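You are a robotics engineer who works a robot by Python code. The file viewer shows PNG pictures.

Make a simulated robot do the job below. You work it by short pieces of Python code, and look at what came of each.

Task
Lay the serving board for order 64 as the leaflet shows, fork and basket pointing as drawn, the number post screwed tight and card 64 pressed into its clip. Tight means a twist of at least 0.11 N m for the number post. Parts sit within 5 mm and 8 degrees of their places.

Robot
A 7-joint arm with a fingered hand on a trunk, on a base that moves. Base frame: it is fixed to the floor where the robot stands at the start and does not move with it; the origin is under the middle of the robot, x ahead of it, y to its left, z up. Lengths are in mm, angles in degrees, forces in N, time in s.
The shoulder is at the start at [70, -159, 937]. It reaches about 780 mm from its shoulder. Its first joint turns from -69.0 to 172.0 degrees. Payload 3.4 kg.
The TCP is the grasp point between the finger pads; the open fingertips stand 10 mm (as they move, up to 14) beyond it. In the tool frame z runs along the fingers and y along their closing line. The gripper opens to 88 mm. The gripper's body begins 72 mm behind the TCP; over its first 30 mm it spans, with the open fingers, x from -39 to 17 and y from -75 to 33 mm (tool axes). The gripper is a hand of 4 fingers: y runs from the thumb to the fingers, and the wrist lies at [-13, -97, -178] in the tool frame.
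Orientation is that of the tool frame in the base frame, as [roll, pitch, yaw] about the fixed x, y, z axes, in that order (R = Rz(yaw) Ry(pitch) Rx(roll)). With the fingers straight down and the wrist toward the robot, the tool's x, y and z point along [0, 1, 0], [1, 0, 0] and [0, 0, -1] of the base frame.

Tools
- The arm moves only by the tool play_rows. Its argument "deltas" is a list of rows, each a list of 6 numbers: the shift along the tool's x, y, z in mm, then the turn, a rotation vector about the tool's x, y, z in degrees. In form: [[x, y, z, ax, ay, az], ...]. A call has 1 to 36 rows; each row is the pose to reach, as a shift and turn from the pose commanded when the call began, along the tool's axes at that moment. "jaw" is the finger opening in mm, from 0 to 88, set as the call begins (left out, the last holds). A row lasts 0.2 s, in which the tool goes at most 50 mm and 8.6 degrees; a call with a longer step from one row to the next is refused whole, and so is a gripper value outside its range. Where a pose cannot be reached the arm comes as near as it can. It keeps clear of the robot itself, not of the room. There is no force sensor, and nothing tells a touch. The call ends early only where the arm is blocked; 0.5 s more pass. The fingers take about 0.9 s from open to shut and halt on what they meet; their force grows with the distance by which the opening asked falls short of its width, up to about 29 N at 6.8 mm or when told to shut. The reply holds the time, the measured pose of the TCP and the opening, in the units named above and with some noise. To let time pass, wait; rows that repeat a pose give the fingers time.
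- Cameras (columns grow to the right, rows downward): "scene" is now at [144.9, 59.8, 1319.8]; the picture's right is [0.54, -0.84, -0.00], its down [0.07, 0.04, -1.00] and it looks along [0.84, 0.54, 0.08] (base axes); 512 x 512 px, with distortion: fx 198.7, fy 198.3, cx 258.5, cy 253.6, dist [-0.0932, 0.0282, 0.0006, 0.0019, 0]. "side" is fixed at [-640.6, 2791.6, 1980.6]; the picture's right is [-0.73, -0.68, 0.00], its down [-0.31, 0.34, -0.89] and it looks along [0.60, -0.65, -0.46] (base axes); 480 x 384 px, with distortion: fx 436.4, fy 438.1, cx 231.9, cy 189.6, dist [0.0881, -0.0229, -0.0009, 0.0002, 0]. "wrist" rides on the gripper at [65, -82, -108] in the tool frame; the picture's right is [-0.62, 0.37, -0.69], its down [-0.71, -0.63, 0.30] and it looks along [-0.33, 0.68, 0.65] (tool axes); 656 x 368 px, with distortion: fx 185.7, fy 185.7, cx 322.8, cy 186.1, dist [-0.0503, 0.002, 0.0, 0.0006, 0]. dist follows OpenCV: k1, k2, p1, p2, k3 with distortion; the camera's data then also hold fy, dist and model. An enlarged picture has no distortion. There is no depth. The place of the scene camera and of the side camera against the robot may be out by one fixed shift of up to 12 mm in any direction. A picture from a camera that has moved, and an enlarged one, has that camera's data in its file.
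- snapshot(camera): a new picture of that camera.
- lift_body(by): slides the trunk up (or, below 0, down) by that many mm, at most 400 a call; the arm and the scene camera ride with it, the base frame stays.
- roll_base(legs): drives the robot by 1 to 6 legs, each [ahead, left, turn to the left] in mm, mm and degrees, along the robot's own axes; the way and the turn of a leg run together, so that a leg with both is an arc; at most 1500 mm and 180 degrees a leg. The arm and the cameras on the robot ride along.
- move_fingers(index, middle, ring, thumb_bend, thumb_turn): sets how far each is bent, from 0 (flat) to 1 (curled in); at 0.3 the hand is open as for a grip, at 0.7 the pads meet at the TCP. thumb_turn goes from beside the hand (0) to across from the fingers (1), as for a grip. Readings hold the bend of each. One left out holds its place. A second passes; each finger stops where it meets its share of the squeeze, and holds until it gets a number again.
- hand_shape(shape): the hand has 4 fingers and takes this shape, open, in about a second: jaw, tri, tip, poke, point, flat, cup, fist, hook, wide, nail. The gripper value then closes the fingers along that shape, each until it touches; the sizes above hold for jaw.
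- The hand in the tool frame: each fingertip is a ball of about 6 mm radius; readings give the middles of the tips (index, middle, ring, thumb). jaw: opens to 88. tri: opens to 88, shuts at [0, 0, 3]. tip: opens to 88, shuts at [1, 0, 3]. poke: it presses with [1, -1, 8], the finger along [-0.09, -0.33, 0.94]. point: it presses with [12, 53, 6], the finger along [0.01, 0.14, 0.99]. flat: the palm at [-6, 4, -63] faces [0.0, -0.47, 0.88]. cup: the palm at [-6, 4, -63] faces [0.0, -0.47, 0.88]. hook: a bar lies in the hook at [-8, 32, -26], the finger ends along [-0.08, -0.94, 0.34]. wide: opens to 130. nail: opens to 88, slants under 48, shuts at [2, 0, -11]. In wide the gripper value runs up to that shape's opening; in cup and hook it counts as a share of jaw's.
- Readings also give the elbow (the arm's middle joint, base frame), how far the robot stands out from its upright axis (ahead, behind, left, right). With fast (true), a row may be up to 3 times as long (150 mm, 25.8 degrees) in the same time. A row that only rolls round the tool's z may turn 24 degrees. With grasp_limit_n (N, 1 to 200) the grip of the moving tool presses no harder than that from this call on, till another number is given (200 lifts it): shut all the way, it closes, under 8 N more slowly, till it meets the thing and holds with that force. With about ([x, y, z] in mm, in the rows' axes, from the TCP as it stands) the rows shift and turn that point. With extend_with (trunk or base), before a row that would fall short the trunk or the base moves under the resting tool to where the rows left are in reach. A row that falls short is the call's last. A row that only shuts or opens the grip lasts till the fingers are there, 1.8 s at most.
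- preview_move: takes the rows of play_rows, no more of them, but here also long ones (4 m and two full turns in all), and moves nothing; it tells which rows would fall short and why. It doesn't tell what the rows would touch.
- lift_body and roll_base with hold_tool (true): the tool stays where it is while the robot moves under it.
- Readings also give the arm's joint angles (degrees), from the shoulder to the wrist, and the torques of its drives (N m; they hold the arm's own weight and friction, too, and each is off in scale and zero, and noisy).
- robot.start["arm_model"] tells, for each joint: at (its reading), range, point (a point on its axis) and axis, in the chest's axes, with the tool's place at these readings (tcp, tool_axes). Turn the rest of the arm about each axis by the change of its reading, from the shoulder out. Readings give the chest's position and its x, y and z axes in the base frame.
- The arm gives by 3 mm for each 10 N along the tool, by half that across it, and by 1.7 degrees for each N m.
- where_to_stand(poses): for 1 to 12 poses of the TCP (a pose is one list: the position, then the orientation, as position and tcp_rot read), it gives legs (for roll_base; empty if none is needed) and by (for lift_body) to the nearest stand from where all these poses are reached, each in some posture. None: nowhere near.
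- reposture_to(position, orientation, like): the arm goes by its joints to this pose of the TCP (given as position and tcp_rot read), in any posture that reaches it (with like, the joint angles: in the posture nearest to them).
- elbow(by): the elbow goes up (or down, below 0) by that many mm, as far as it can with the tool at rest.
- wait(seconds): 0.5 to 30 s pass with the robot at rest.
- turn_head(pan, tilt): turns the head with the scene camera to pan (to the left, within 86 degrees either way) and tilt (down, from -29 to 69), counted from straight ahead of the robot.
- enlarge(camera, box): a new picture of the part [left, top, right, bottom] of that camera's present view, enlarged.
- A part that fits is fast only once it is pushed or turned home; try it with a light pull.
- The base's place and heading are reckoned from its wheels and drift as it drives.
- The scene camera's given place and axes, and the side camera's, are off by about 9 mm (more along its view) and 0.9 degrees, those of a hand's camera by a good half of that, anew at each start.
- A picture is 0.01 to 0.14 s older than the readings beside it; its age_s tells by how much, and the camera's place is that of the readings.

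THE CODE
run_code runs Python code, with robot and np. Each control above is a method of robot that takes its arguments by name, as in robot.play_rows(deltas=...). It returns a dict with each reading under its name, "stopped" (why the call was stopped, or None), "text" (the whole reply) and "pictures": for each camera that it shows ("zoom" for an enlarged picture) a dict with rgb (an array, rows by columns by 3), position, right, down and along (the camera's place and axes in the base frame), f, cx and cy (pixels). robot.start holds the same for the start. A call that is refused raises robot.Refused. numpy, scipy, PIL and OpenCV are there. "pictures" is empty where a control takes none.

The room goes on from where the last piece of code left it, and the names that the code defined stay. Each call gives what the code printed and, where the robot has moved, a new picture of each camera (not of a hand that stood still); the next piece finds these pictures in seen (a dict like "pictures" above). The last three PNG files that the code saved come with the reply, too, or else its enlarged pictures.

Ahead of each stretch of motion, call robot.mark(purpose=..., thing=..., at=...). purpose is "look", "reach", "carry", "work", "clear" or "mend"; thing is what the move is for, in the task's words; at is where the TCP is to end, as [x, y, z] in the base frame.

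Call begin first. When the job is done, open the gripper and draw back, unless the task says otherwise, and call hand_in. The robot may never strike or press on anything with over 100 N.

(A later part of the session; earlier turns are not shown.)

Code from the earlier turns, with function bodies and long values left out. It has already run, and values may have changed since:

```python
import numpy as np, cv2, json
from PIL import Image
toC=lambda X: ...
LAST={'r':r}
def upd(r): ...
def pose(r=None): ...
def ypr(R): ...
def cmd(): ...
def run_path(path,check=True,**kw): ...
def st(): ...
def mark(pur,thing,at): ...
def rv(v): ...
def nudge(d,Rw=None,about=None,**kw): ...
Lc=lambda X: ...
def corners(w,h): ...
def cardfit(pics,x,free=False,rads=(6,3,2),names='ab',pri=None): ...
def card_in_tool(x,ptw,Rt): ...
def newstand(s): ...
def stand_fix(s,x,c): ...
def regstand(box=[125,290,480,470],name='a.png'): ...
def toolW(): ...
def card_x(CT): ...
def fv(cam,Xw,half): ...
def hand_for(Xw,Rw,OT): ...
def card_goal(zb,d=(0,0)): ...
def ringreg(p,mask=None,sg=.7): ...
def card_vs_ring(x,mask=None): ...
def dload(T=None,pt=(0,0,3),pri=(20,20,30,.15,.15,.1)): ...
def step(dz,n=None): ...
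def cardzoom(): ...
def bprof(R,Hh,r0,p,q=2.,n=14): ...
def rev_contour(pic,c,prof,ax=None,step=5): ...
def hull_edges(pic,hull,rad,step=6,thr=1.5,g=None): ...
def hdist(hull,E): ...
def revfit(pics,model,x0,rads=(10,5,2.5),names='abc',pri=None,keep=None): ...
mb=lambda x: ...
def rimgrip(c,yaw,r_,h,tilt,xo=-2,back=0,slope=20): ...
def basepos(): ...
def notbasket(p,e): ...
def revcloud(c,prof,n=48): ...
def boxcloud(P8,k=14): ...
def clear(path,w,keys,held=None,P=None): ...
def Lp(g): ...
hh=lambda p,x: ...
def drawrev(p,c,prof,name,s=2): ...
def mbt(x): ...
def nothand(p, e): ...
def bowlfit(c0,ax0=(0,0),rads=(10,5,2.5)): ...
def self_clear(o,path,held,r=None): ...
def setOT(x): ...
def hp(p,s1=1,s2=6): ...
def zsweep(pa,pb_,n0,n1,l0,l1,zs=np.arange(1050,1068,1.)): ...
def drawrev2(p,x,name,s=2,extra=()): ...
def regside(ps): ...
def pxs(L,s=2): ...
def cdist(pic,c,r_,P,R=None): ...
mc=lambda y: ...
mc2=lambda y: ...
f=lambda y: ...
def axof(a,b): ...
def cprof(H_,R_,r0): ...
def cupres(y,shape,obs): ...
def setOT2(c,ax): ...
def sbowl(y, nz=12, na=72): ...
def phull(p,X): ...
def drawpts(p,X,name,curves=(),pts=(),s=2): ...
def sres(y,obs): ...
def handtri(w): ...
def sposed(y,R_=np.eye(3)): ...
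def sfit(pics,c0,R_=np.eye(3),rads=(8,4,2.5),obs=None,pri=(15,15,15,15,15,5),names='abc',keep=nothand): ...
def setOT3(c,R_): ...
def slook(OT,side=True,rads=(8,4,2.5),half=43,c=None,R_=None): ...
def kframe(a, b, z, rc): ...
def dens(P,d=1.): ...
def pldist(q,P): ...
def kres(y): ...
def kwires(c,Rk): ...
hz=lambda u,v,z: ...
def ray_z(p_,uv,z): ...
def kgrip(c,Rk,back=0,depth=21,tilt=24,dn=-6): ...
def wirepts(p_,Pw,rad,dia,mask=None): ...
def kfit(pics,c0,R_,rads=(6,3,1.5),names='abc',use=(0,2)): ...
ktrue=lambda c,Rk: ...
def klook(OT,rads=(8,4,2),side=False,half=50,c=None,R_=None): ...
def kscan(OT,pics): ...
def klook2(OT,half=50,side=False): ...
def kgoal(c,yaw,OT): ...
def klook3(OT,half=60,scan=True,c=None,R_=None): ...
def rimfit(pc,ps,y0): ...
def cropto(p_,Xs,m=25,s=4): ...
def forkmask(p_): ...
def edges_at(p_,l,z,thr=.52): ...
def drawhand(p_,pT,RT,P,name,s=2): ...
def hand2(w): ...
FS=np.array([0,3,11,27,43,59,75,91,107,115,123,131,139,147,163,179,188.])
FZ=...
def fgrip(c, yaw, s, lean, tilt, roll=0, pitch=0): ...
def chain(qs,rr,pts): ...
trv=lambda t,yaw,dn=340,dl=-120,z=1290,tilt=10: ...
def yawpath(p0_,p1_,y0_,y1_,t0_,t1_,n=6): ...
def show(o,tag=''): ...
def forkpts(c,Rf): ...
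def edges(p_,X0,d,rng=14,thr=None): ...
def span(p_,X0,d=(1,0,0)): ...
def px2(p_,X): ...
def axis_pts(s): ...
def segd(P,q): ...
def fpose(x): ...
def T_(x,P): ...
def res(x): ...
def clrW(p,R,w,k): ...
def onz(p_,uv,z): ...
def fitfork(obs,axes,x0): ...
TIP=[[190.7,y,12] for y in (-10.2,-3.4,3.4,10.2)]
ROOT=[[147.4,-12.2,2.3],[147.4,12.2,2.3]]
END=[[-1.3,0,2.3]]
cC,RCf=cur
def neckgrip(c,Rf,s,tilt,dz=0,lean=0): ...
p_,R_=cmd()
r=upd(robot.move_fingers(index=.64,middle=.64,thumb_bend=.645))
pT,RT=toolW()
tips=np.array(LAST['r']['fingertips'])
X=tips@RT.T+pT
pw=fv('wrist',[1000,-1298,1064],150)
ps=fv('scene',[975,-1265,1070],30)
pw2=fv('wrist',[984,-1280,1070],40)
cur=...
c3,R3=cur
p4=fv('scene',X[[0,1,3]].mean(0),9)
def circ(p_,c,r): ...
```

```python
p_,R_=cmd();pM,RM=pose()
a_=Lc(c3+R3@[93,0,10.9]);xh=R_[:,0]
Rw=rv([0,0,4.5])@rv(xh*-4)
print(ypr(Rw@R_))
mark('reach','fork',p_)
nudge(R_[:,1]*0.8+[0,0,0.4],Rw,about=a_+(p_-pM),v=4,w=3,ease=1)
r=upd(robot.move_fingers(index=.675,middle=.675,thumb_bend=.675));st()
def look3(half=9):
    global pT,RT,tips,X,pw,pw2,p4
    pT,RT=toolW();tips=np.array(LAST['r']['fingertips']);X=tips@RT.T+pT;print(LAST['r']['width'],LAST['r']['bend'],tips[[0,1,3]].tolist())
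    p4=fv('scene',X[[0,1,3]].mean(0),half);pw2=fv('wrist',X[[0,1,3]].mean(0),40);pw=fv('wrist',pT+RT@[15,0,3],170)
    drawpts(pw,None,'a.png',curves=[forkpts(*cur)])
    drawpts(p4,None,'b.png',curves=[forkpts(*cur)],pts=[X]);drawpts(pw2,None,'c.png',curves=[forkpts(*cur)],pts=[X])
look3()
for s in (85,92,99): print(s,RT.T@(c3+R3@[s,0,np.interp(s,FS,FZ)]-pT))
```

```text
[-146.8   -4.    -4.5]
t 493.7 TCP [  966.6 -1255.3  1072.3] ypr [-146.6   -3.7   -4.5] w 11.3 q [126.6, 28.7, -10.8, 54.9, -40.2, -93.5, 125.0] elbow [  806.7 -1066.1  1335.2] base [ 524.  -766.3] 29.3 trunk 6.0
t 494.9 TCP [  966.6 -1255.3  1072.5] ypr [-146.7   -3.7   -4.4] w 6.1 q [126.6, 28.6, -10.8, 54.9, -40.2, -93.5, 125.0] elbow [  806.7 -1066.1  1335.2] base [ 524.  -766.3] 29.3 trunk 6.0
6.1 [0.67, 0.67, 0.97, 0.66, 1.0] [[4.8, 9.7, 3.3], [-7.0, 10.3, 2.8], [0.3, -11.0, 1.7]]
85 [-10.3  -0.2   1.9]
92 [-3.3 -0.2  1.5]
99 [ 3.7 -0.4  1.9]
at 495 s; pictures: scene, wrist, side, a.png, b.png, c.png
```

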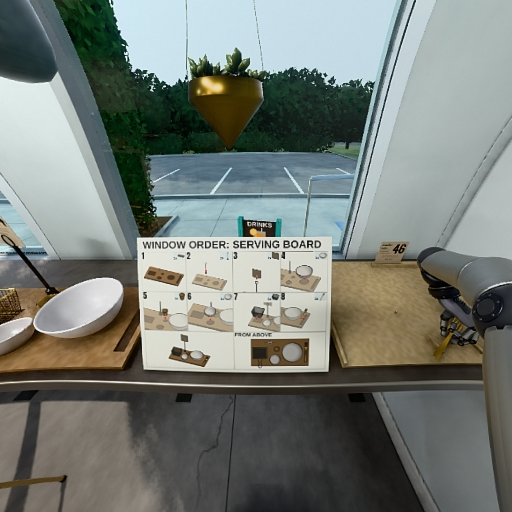

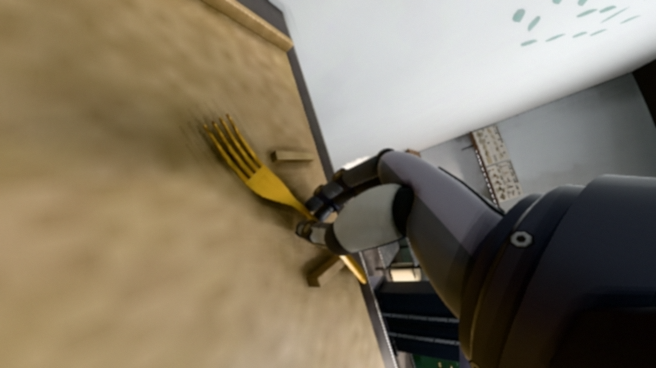

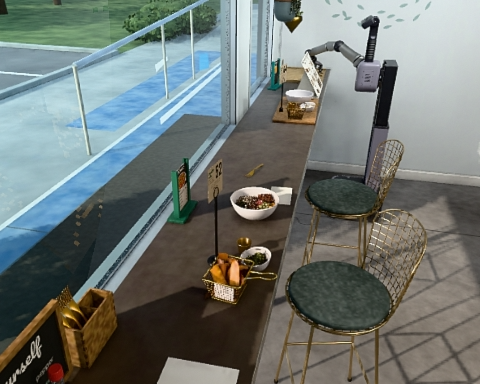

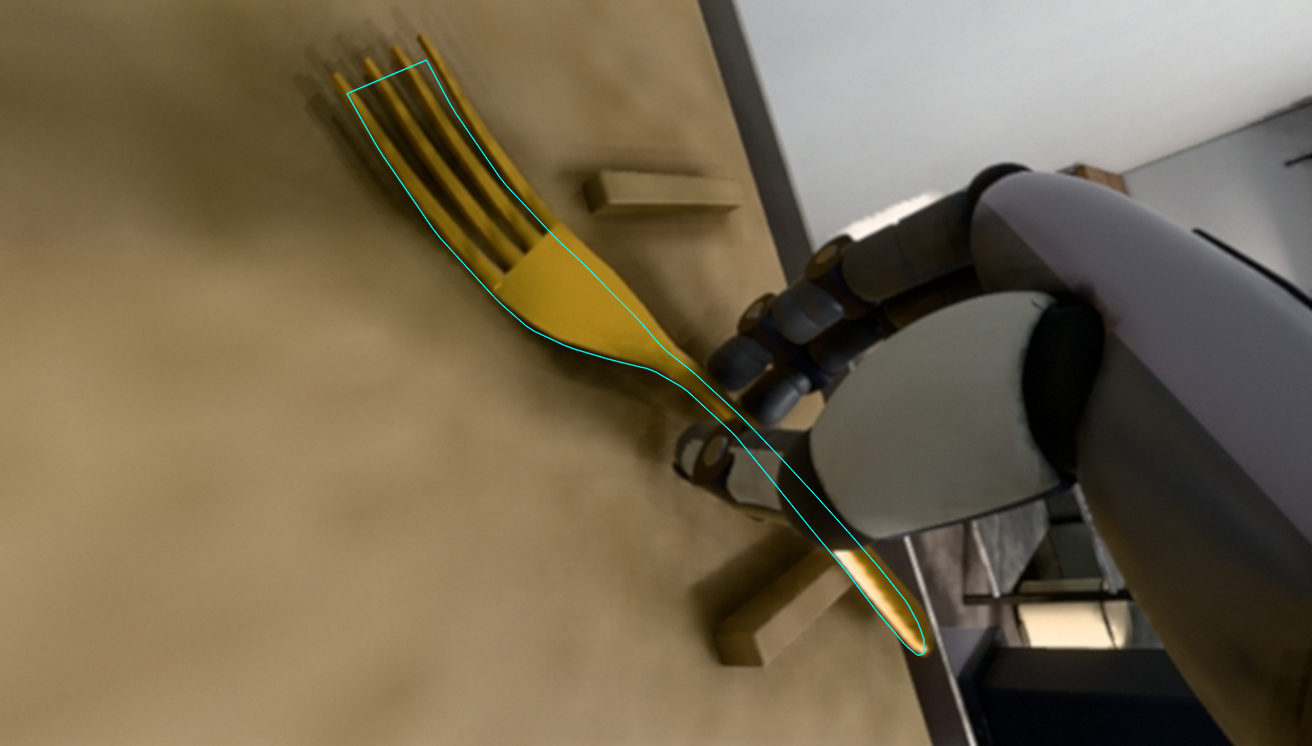

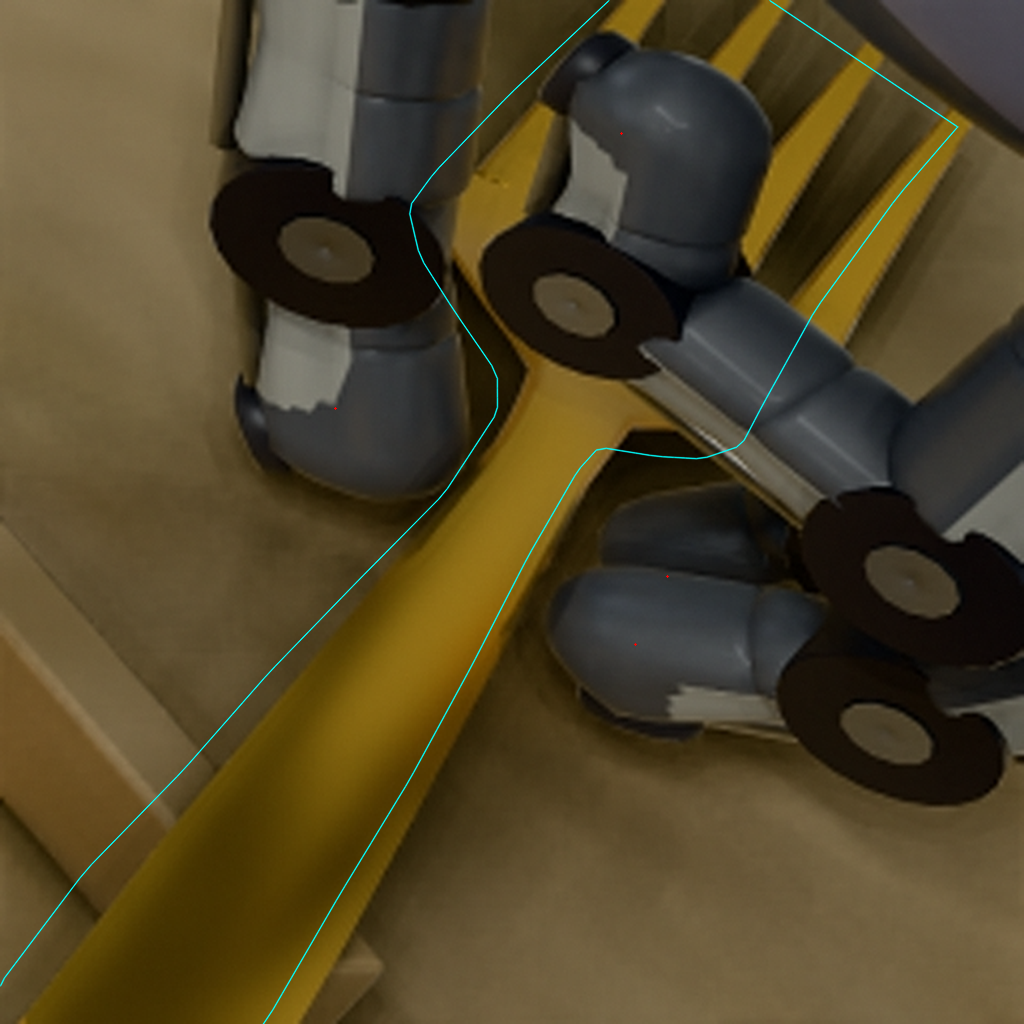

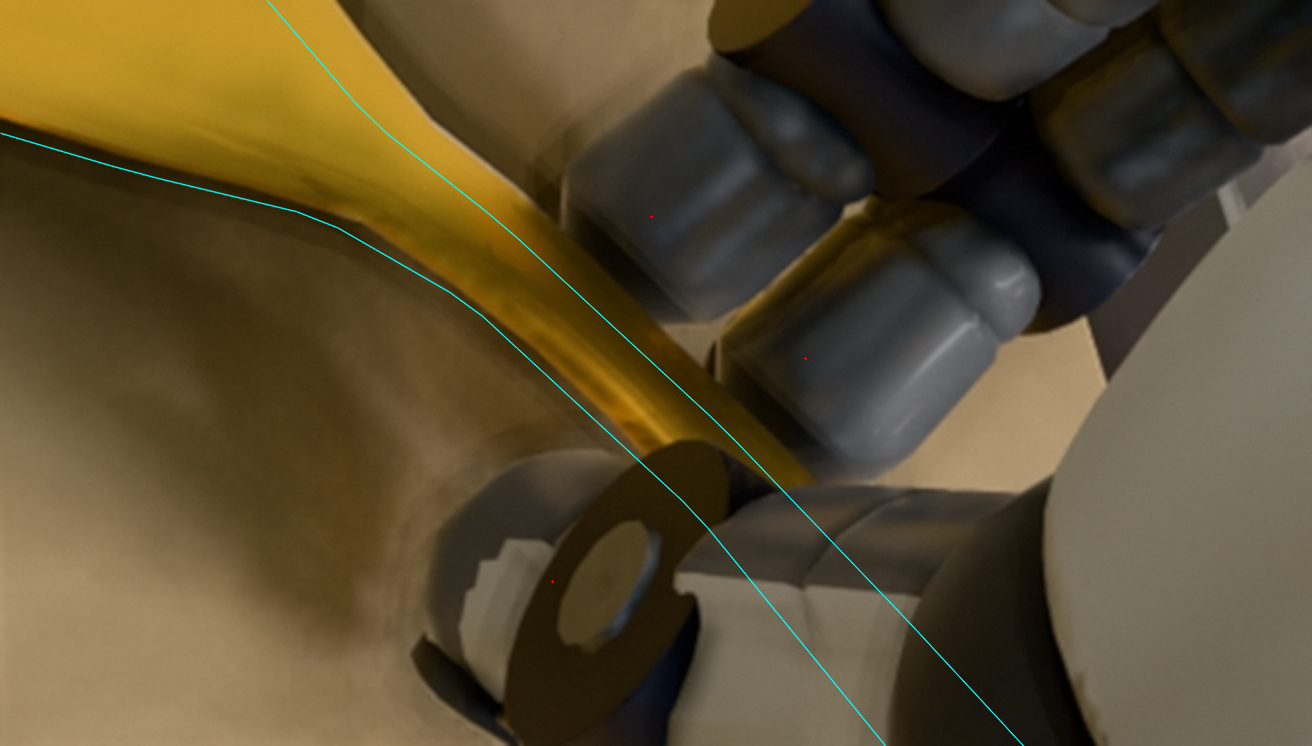

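```python
r=upd(robot.move_fingers(index=.69,middle=.69,thumb_bend=.69));st()
look3();print(r['text'][:600])
```

```text
t 495.8 TCP [  966.6 -1255.4  1072.6] ypr [-146.7   -3.8   -4.4] w 4.1 q [126.6, 28.6, -10.8, 54.9, -40.2, -93.5, 125.0] elbow [  806.7 -1066.1  1335.2] base [ 524.  -766.3] 29.3 trunk 6.0
4.1 [0.68, 0.67, 0.97, 0.67, 1.0] [[5.1, 8.8, 2.7], [-7.8, 9.0, 4.0], [0.1, -9.8, 3.2]]
time: 495.8
position: [1454.0, -629.4, 1072.6]
tcp_rot: [176.2, 4.4, -28.0]
width: 4.1
shape: fingers
bend: [0.68, 0.67, 0.97, 0.67, 1.0]
fingertips: [[5.1, 8.8, 2.7], [-7.8, 9.0, 4.0], [-21.0, -6.3, -47.7], [0.1, -9.8, 3.2]]
joint angles: [126.6, 28.6, -10.8, 54.9, -40.2, -93.5, 125.0]
joint torques: [10.82, -6.22, 0.94, -3.29, -0.28, -0.31, 0.06]
elbow: [1222.4, -541.3, 1335.2]
trunk travel left (down, up): [-834.0, 6.0]
robot x, y, heading: [829.8, -416.2, 29.3]
stands out: [589.0, 251.0, 257.0, 522.0]
chest position: [834.5, -423.0, 1210.9]
chest axes: [[0.8718, 0.4898, -0.0008], [-0.4898,
at 496 s; pictures: scene, wrist, side, a.png, b.png, c.png
```

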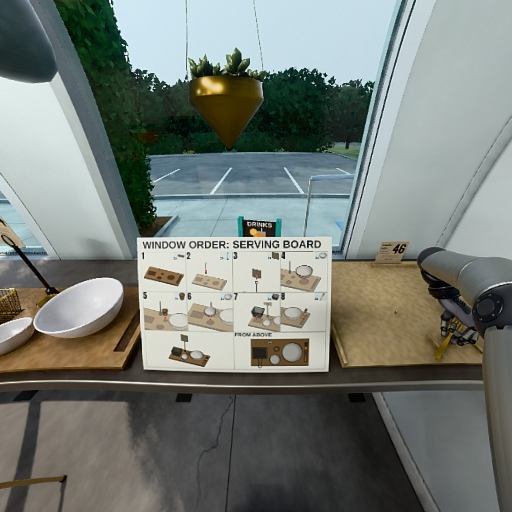

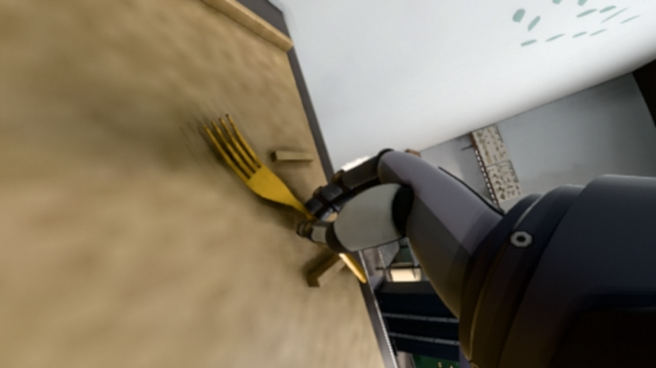

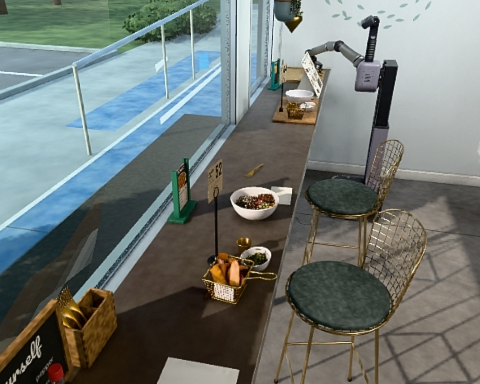

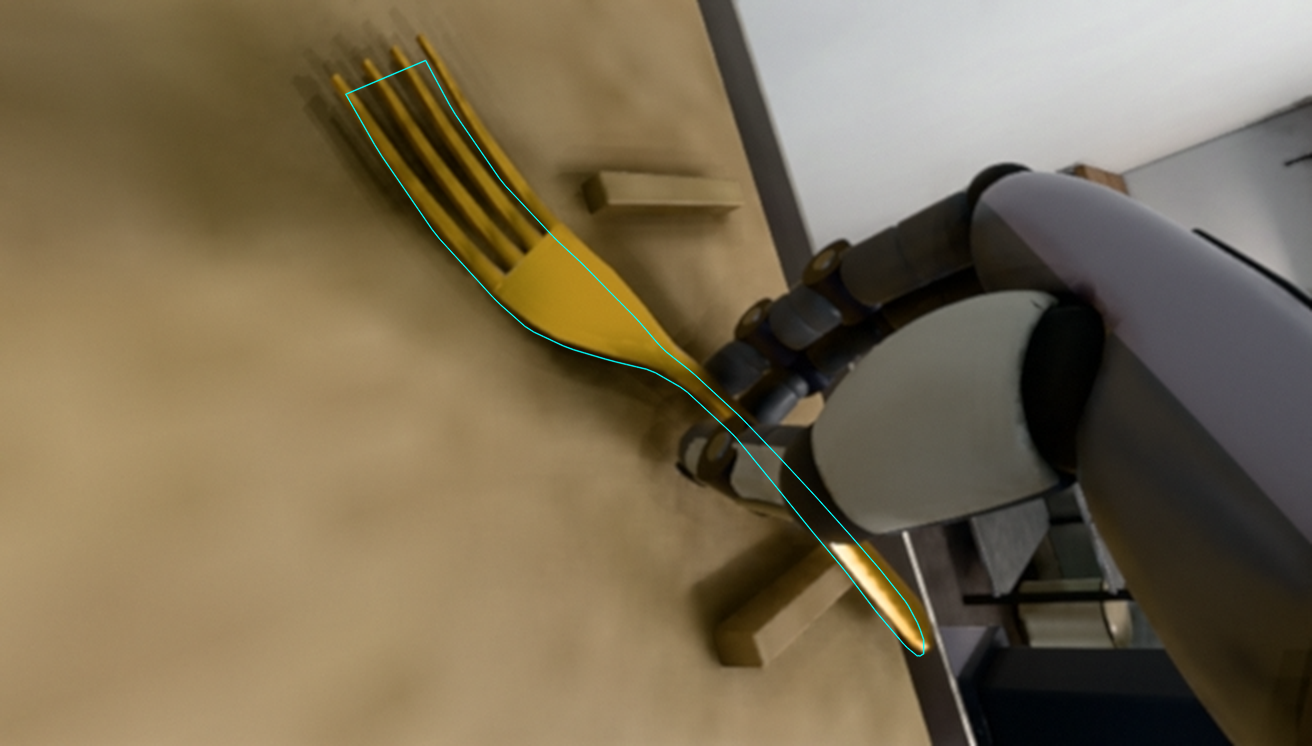

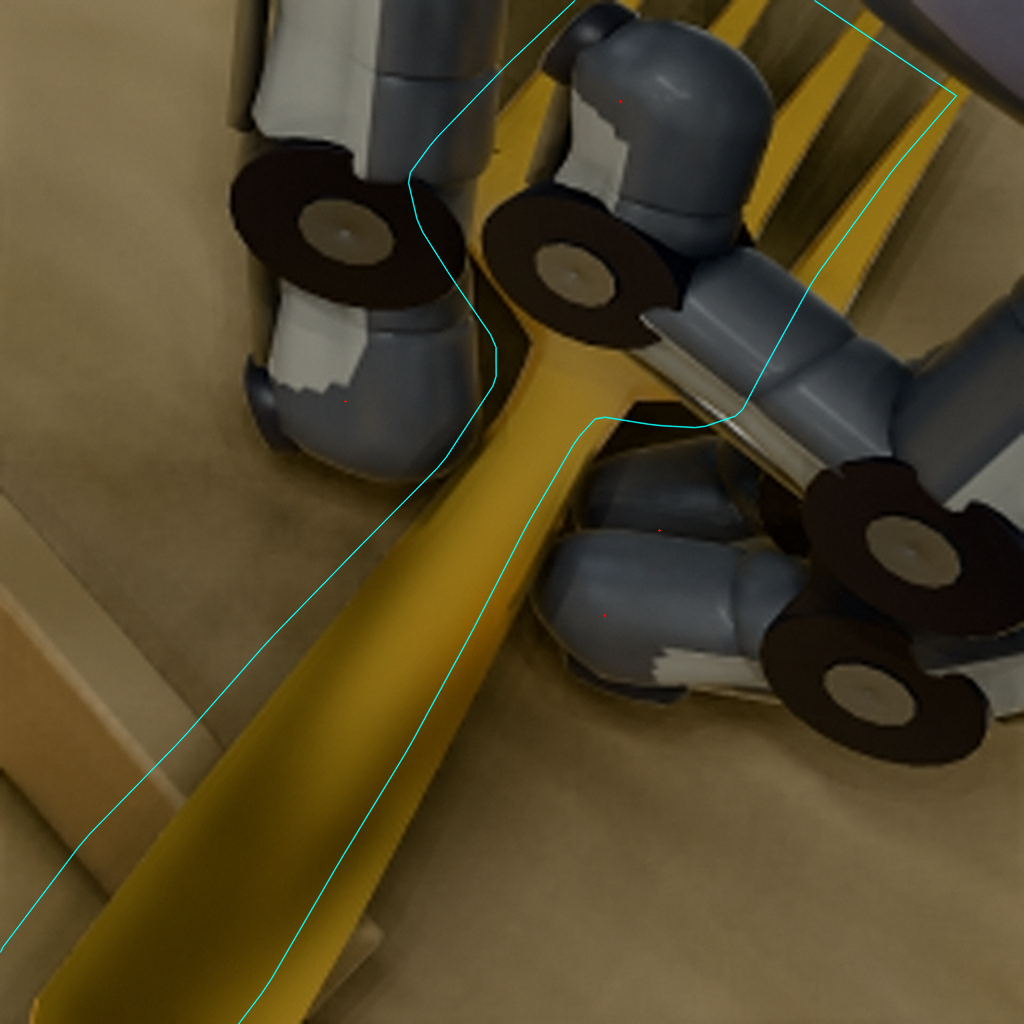

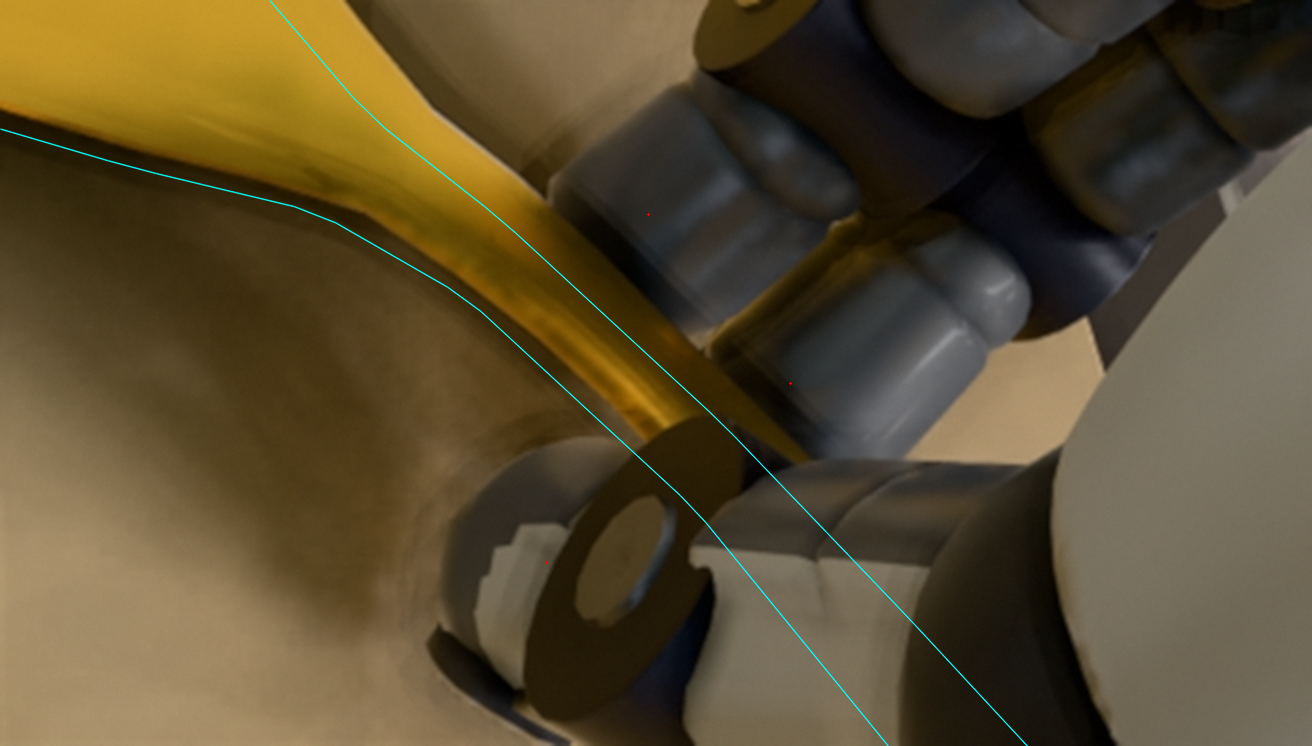

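```python
pw_before=pw;im0=robot.enlarge(camera='wrist',box=[170,90,410,300])['pictures']['zoom']['rgb']
cur0=(c3+RT@[0,1.6,0],R3);OTf=setOT3(*cur0)
mark('carry','fork',cmd()[0]+[0,0,10])
nudge([0,0,10],v=3.5,ease=1.5)
pT,RT=toolW();cur=(pT+RT@OTf[0],RT@OTf[1])
look3(14)
im1=robot.enlarge(camera='wrist',box=[170,90,410,300])['pictures']['zoom']['rgb']
Image.fromarray(np.hstack([im0,im1])).save('c.png')
```

```text
t 497.2 TCP [  967.4 -1255.2  1082.4] ypr [-146.6   -3.7   -4.4] w 3.4 q [127.5, 28.3, -11.2, 54.5, -40.2, -94.5, 124.3] elbow [  804.9 -1065.4  1336.8] base [ 524.  -766.3] 29.3 trunk 6.0
3.4 [0.68, 0.67, 0.97, 0.68, 1.0] [[5.1, 8.8, 2.7], [-7.8, 9.0, 4.0], [-0.9, -9.0, 2.7]]
at 497 s; pictures: scene, wrist, side, a.png, b.png, c.png
```

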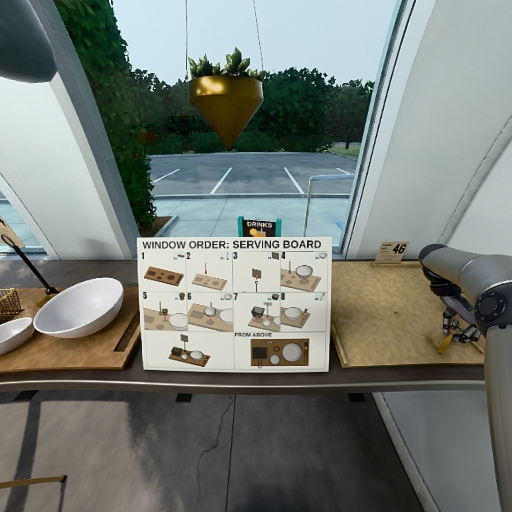

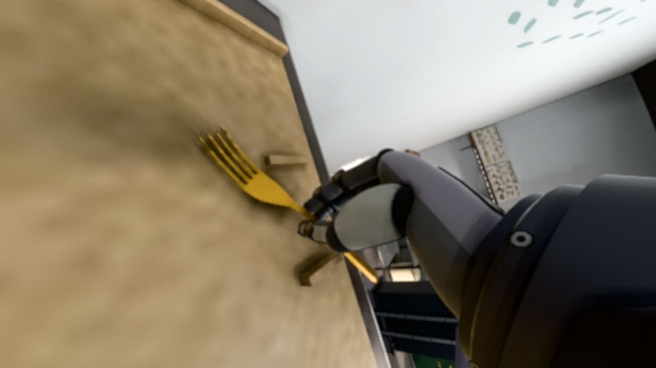

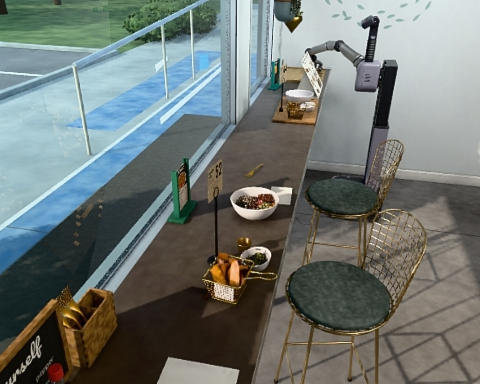

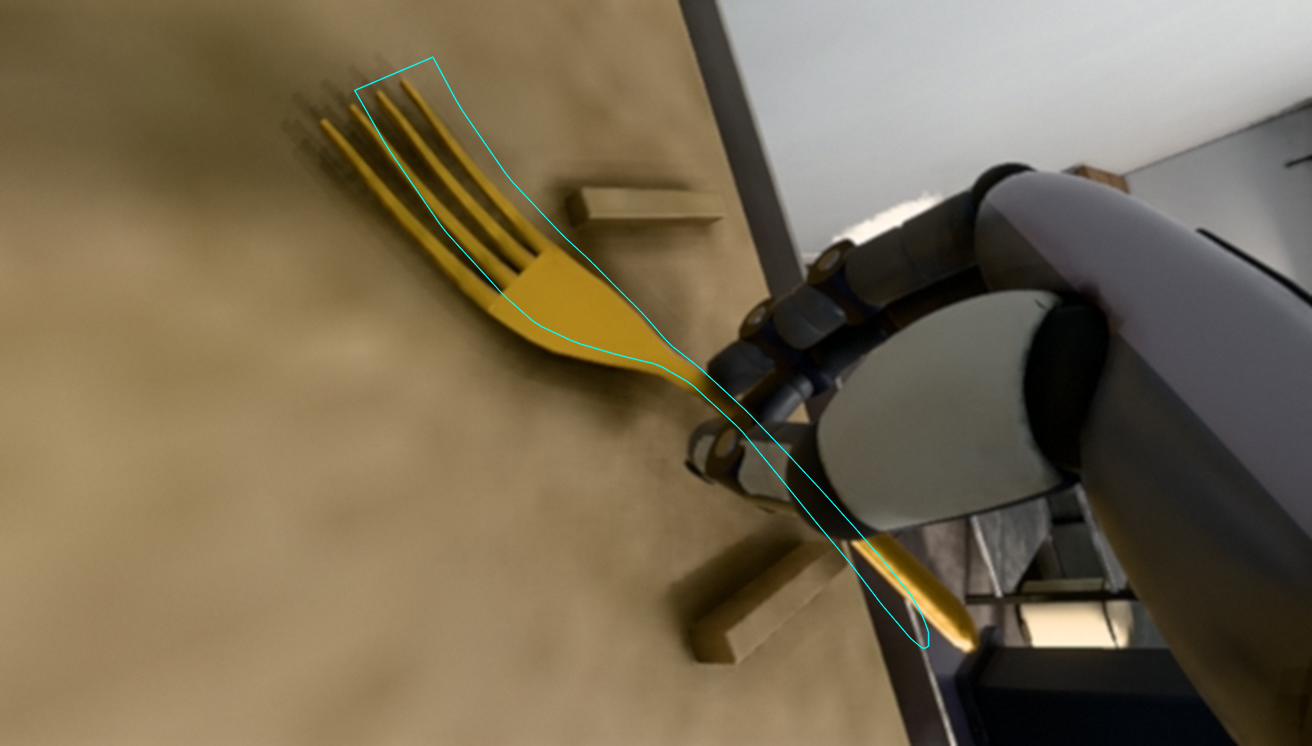

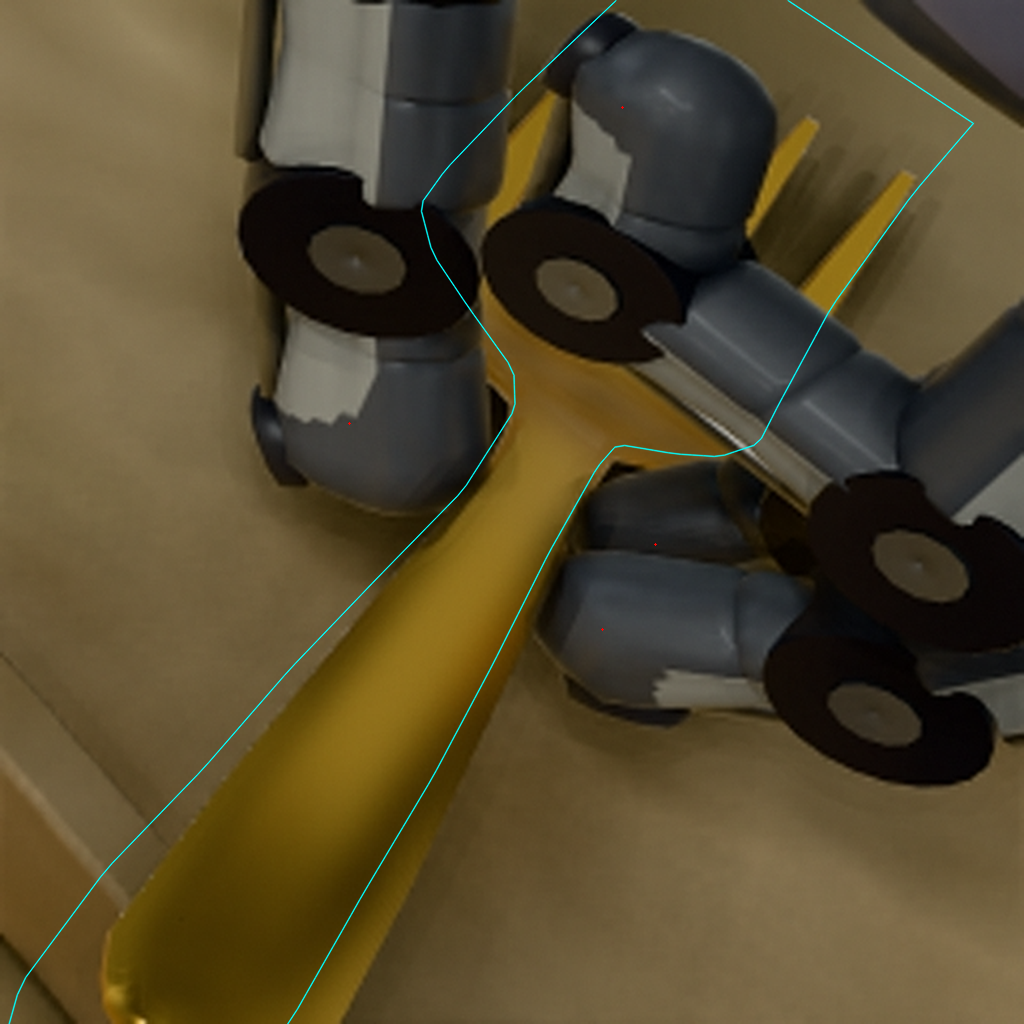

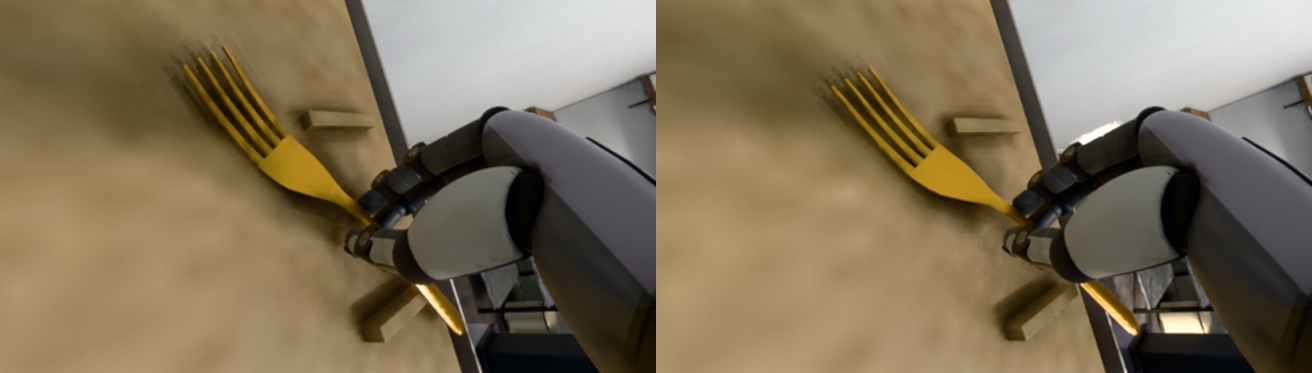

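```python
ps=fv('scene',pT+[-8,10,0],24);drawpts(ps,None,'b.png');drawpts(pw2,None,'c.png');drawpts(pw,None,'a.png')
```

```text
at 497 s; pictures: b.png, c.png, a.png
```

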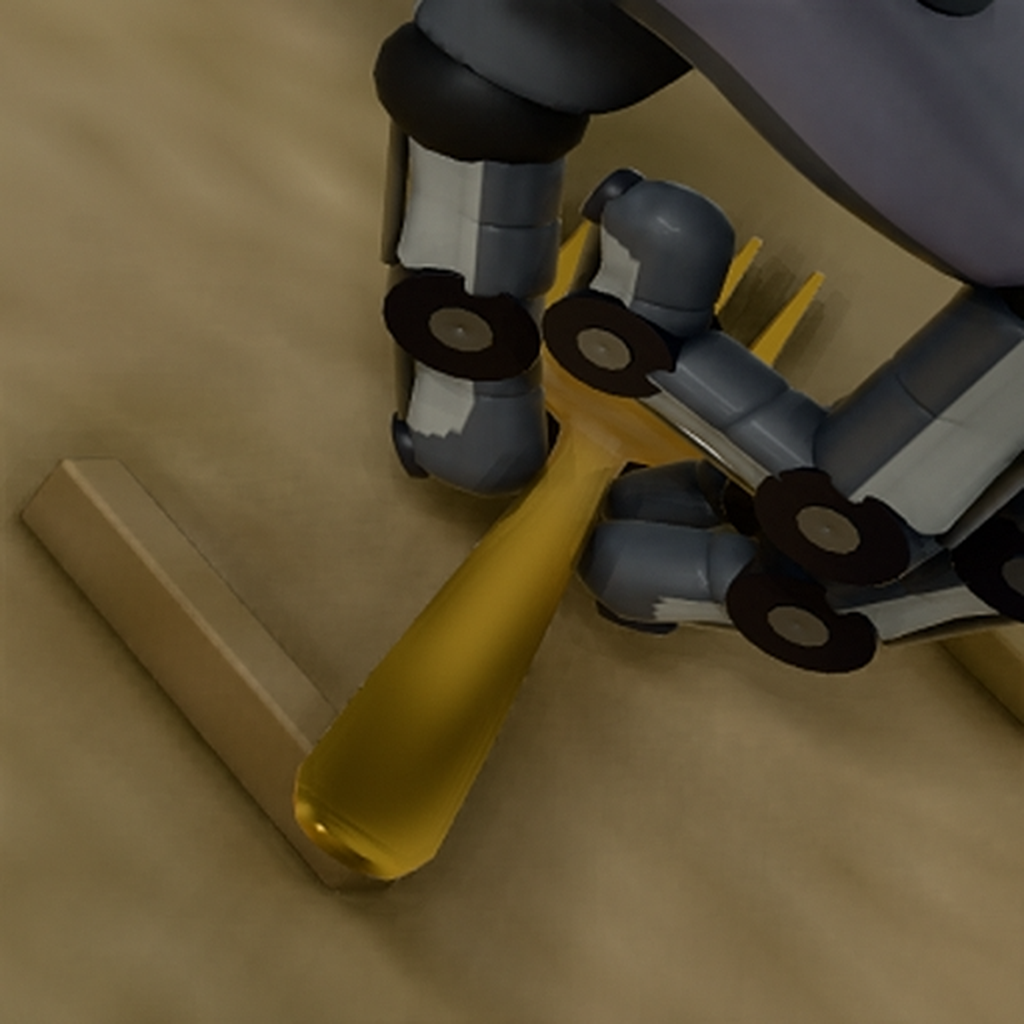

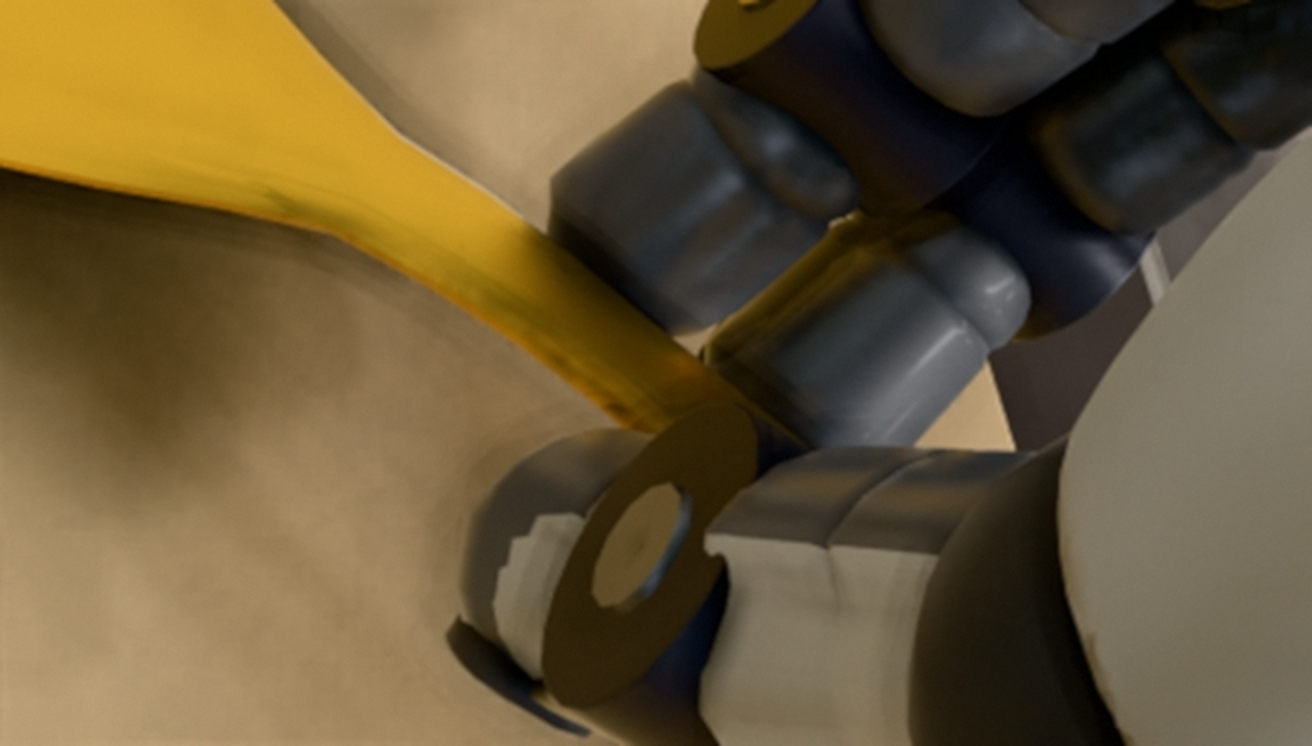

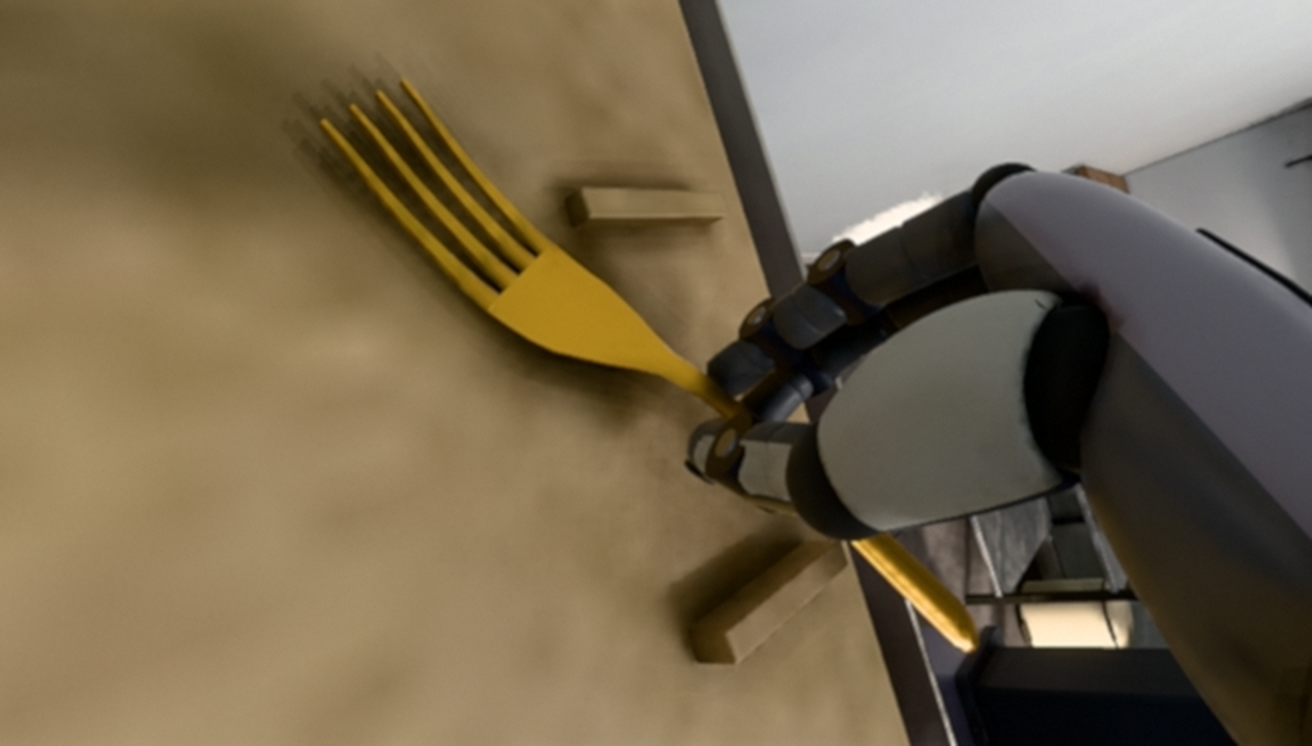

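```python
xF,cur=fitfork([(pw,TIP,[(403,81),(378,93),(352,106),(323,121)]),(pw,ROOT,[(555,248),(488,310)]),(ps,END,[(335,850)]),(pw,END,[(973,648)]),(ps,TIP[:2],[(818,275),(757,240)])],
  [(pw2,(40,125),[(370,182),(500,268),(640,365)]),(ps,(0,125),[(410,720),(480,622),(545,538),(583,468)])],[968,-1261,1085,-56,12,0])
c3,R3=cur
for s in (78,85,92,99,106): print(s,RT.T@(c3+R3@[s,0,np.interp(s,FS,FZ)]-pT))
print('tips in fork frame',((X-c3)@R3)[[0,1,3]])
print(c3+np.array([[147,0,1.3],[155,0,1.6],[163,0,2.4],[171,0,4.5],[179,0,7]])@R3.T)
drawpts(pw,None,'a.png',curves=[forkpts(*cur)]);drawpts(ps,None,'b.png',curves=[forkpts(*cur)],pts=[X])
```

```text
[  967.7 -1261.3  1084.8   -56.2    12.1     3.2] [ -1.  -3.  -0.  -2.  -1.  -2.  -1.  -3.   4.  -4.   7.  -1.  -6.   2.
  -0. -12.  -4.   6.  -6.   5.   3.   7.  -2.   5.  -0. -10.  -7.]
0 [  929.2 -1202.9  1092.6] [-95.7   2.5  -2.7]
42 [  952.4 -1238.1  1088.6] [-53.4   2.1  -1.9]
70 [  967.8 -1261.3  1085. ] [-25.4   1.7  -0.5]
90 [  978.7 -1277.9  1082.2] [-5.3  1.4  0.7]
145 [ 1008.  -1320.6  1061.3] [47.9 -1.  17.4]
190 [ 1033.1 -1359.2  1061.4] [93.8 -1.  13.8]
78 [-17.3   1.6  -0.1]
85 [-10.3   1.5   0.4]
92 [-3.4  1.3  0.9]
99 [3.5 1.1 2.2]
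106 [10.4  0.9  3.5]
tips in fork frame [[100.4  -7.7  11.2]
 [ 87.8  -7.9   8.2]
 [ 94.9  10.    8.4]]
[[ 1009.1 -1322.2  1060.9]
 [ 1013.4 -1328.8  1059.5]
 [ 1017.8 -1335.5  1058.6]
 [ 1022.3 -1342.4  1059. ]
 [ 1026.9 -1349.4  1059.8]]
at 497 s; pictures: a.png, b.png
```

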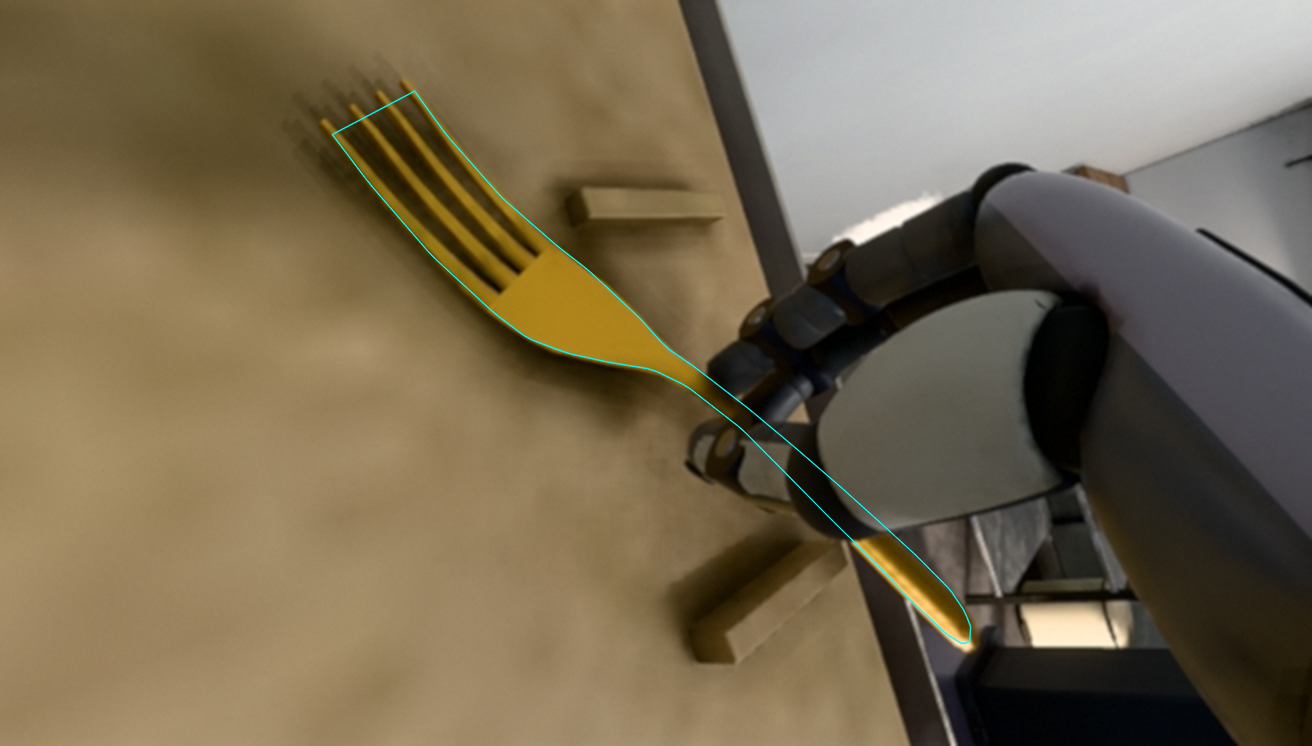

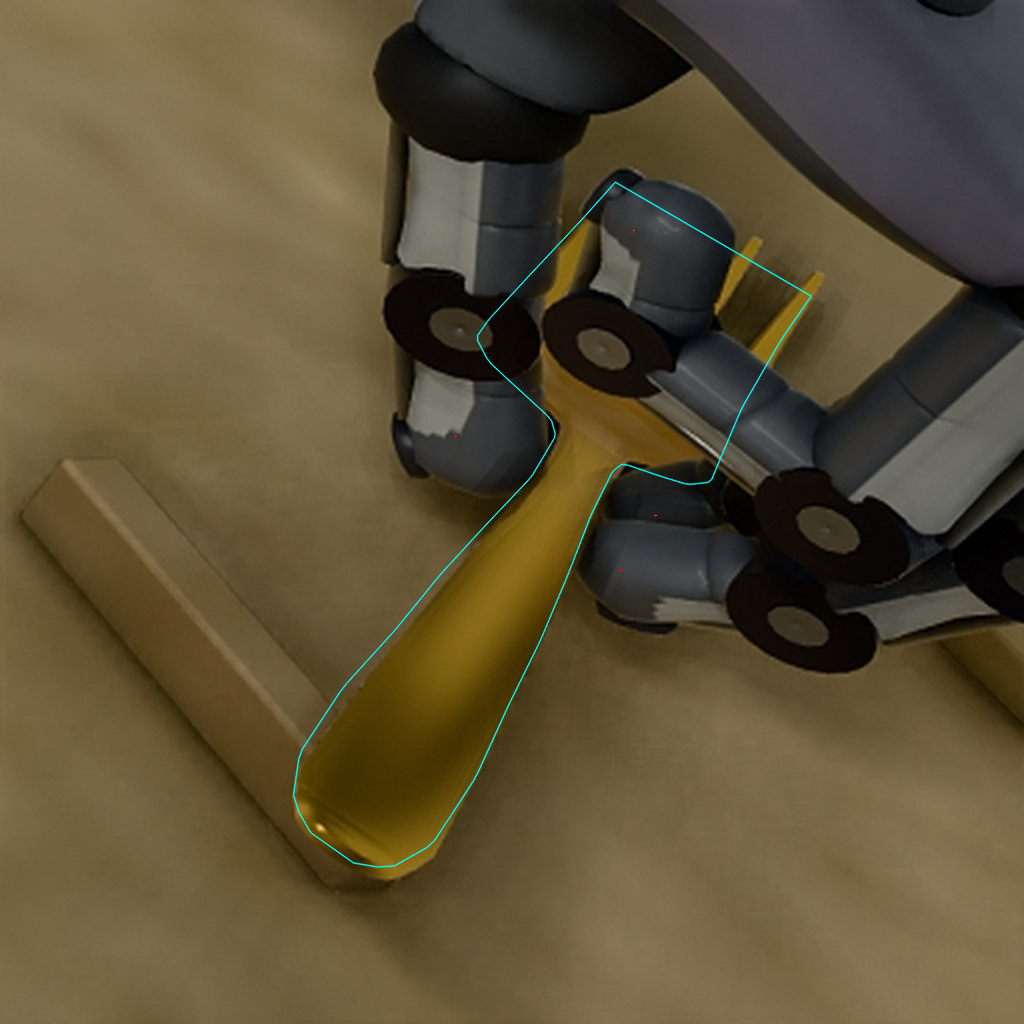

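```python
mark('reach','fork',cmd()[0])
r=upd(robot.move_fingers(ring=.82));st()
look3(14);print(tips)
ps=fv('scene',pT+[-8,10,0],24);drawpts(ps,None,'b.png',curves=[forkpts(*cur)],pts=[X])
```

```text
t 498.0 TCP [  967.1 -1255.2  1082.4] ypr [-146.7   -3.7   -4.4] w 3.3 q [127.5, 28.4, -11.2, 54.5, -40.2, -94.5, 124.3] elbow [  804.9 -1065.4  1336.8] base [ 524.  -766.3] 29.3 trunk 6.0
3.3 [0.68, 0.67, 0.96, 0.69, 1.0] [[5.1, 8.8, 2.7], [-7.8, 9.0, 4.0], [-0.9, -9.0, 2.7]]
[[  5.1   8.8   2.7]
 [ -7.8   9.    4. ]
 [-20.9  -6.  -47.3]
 [ -0.9  -9.    2.7]]
at 498 s; pictures: scene, wrist, side, a.png, c.png, b.png
```

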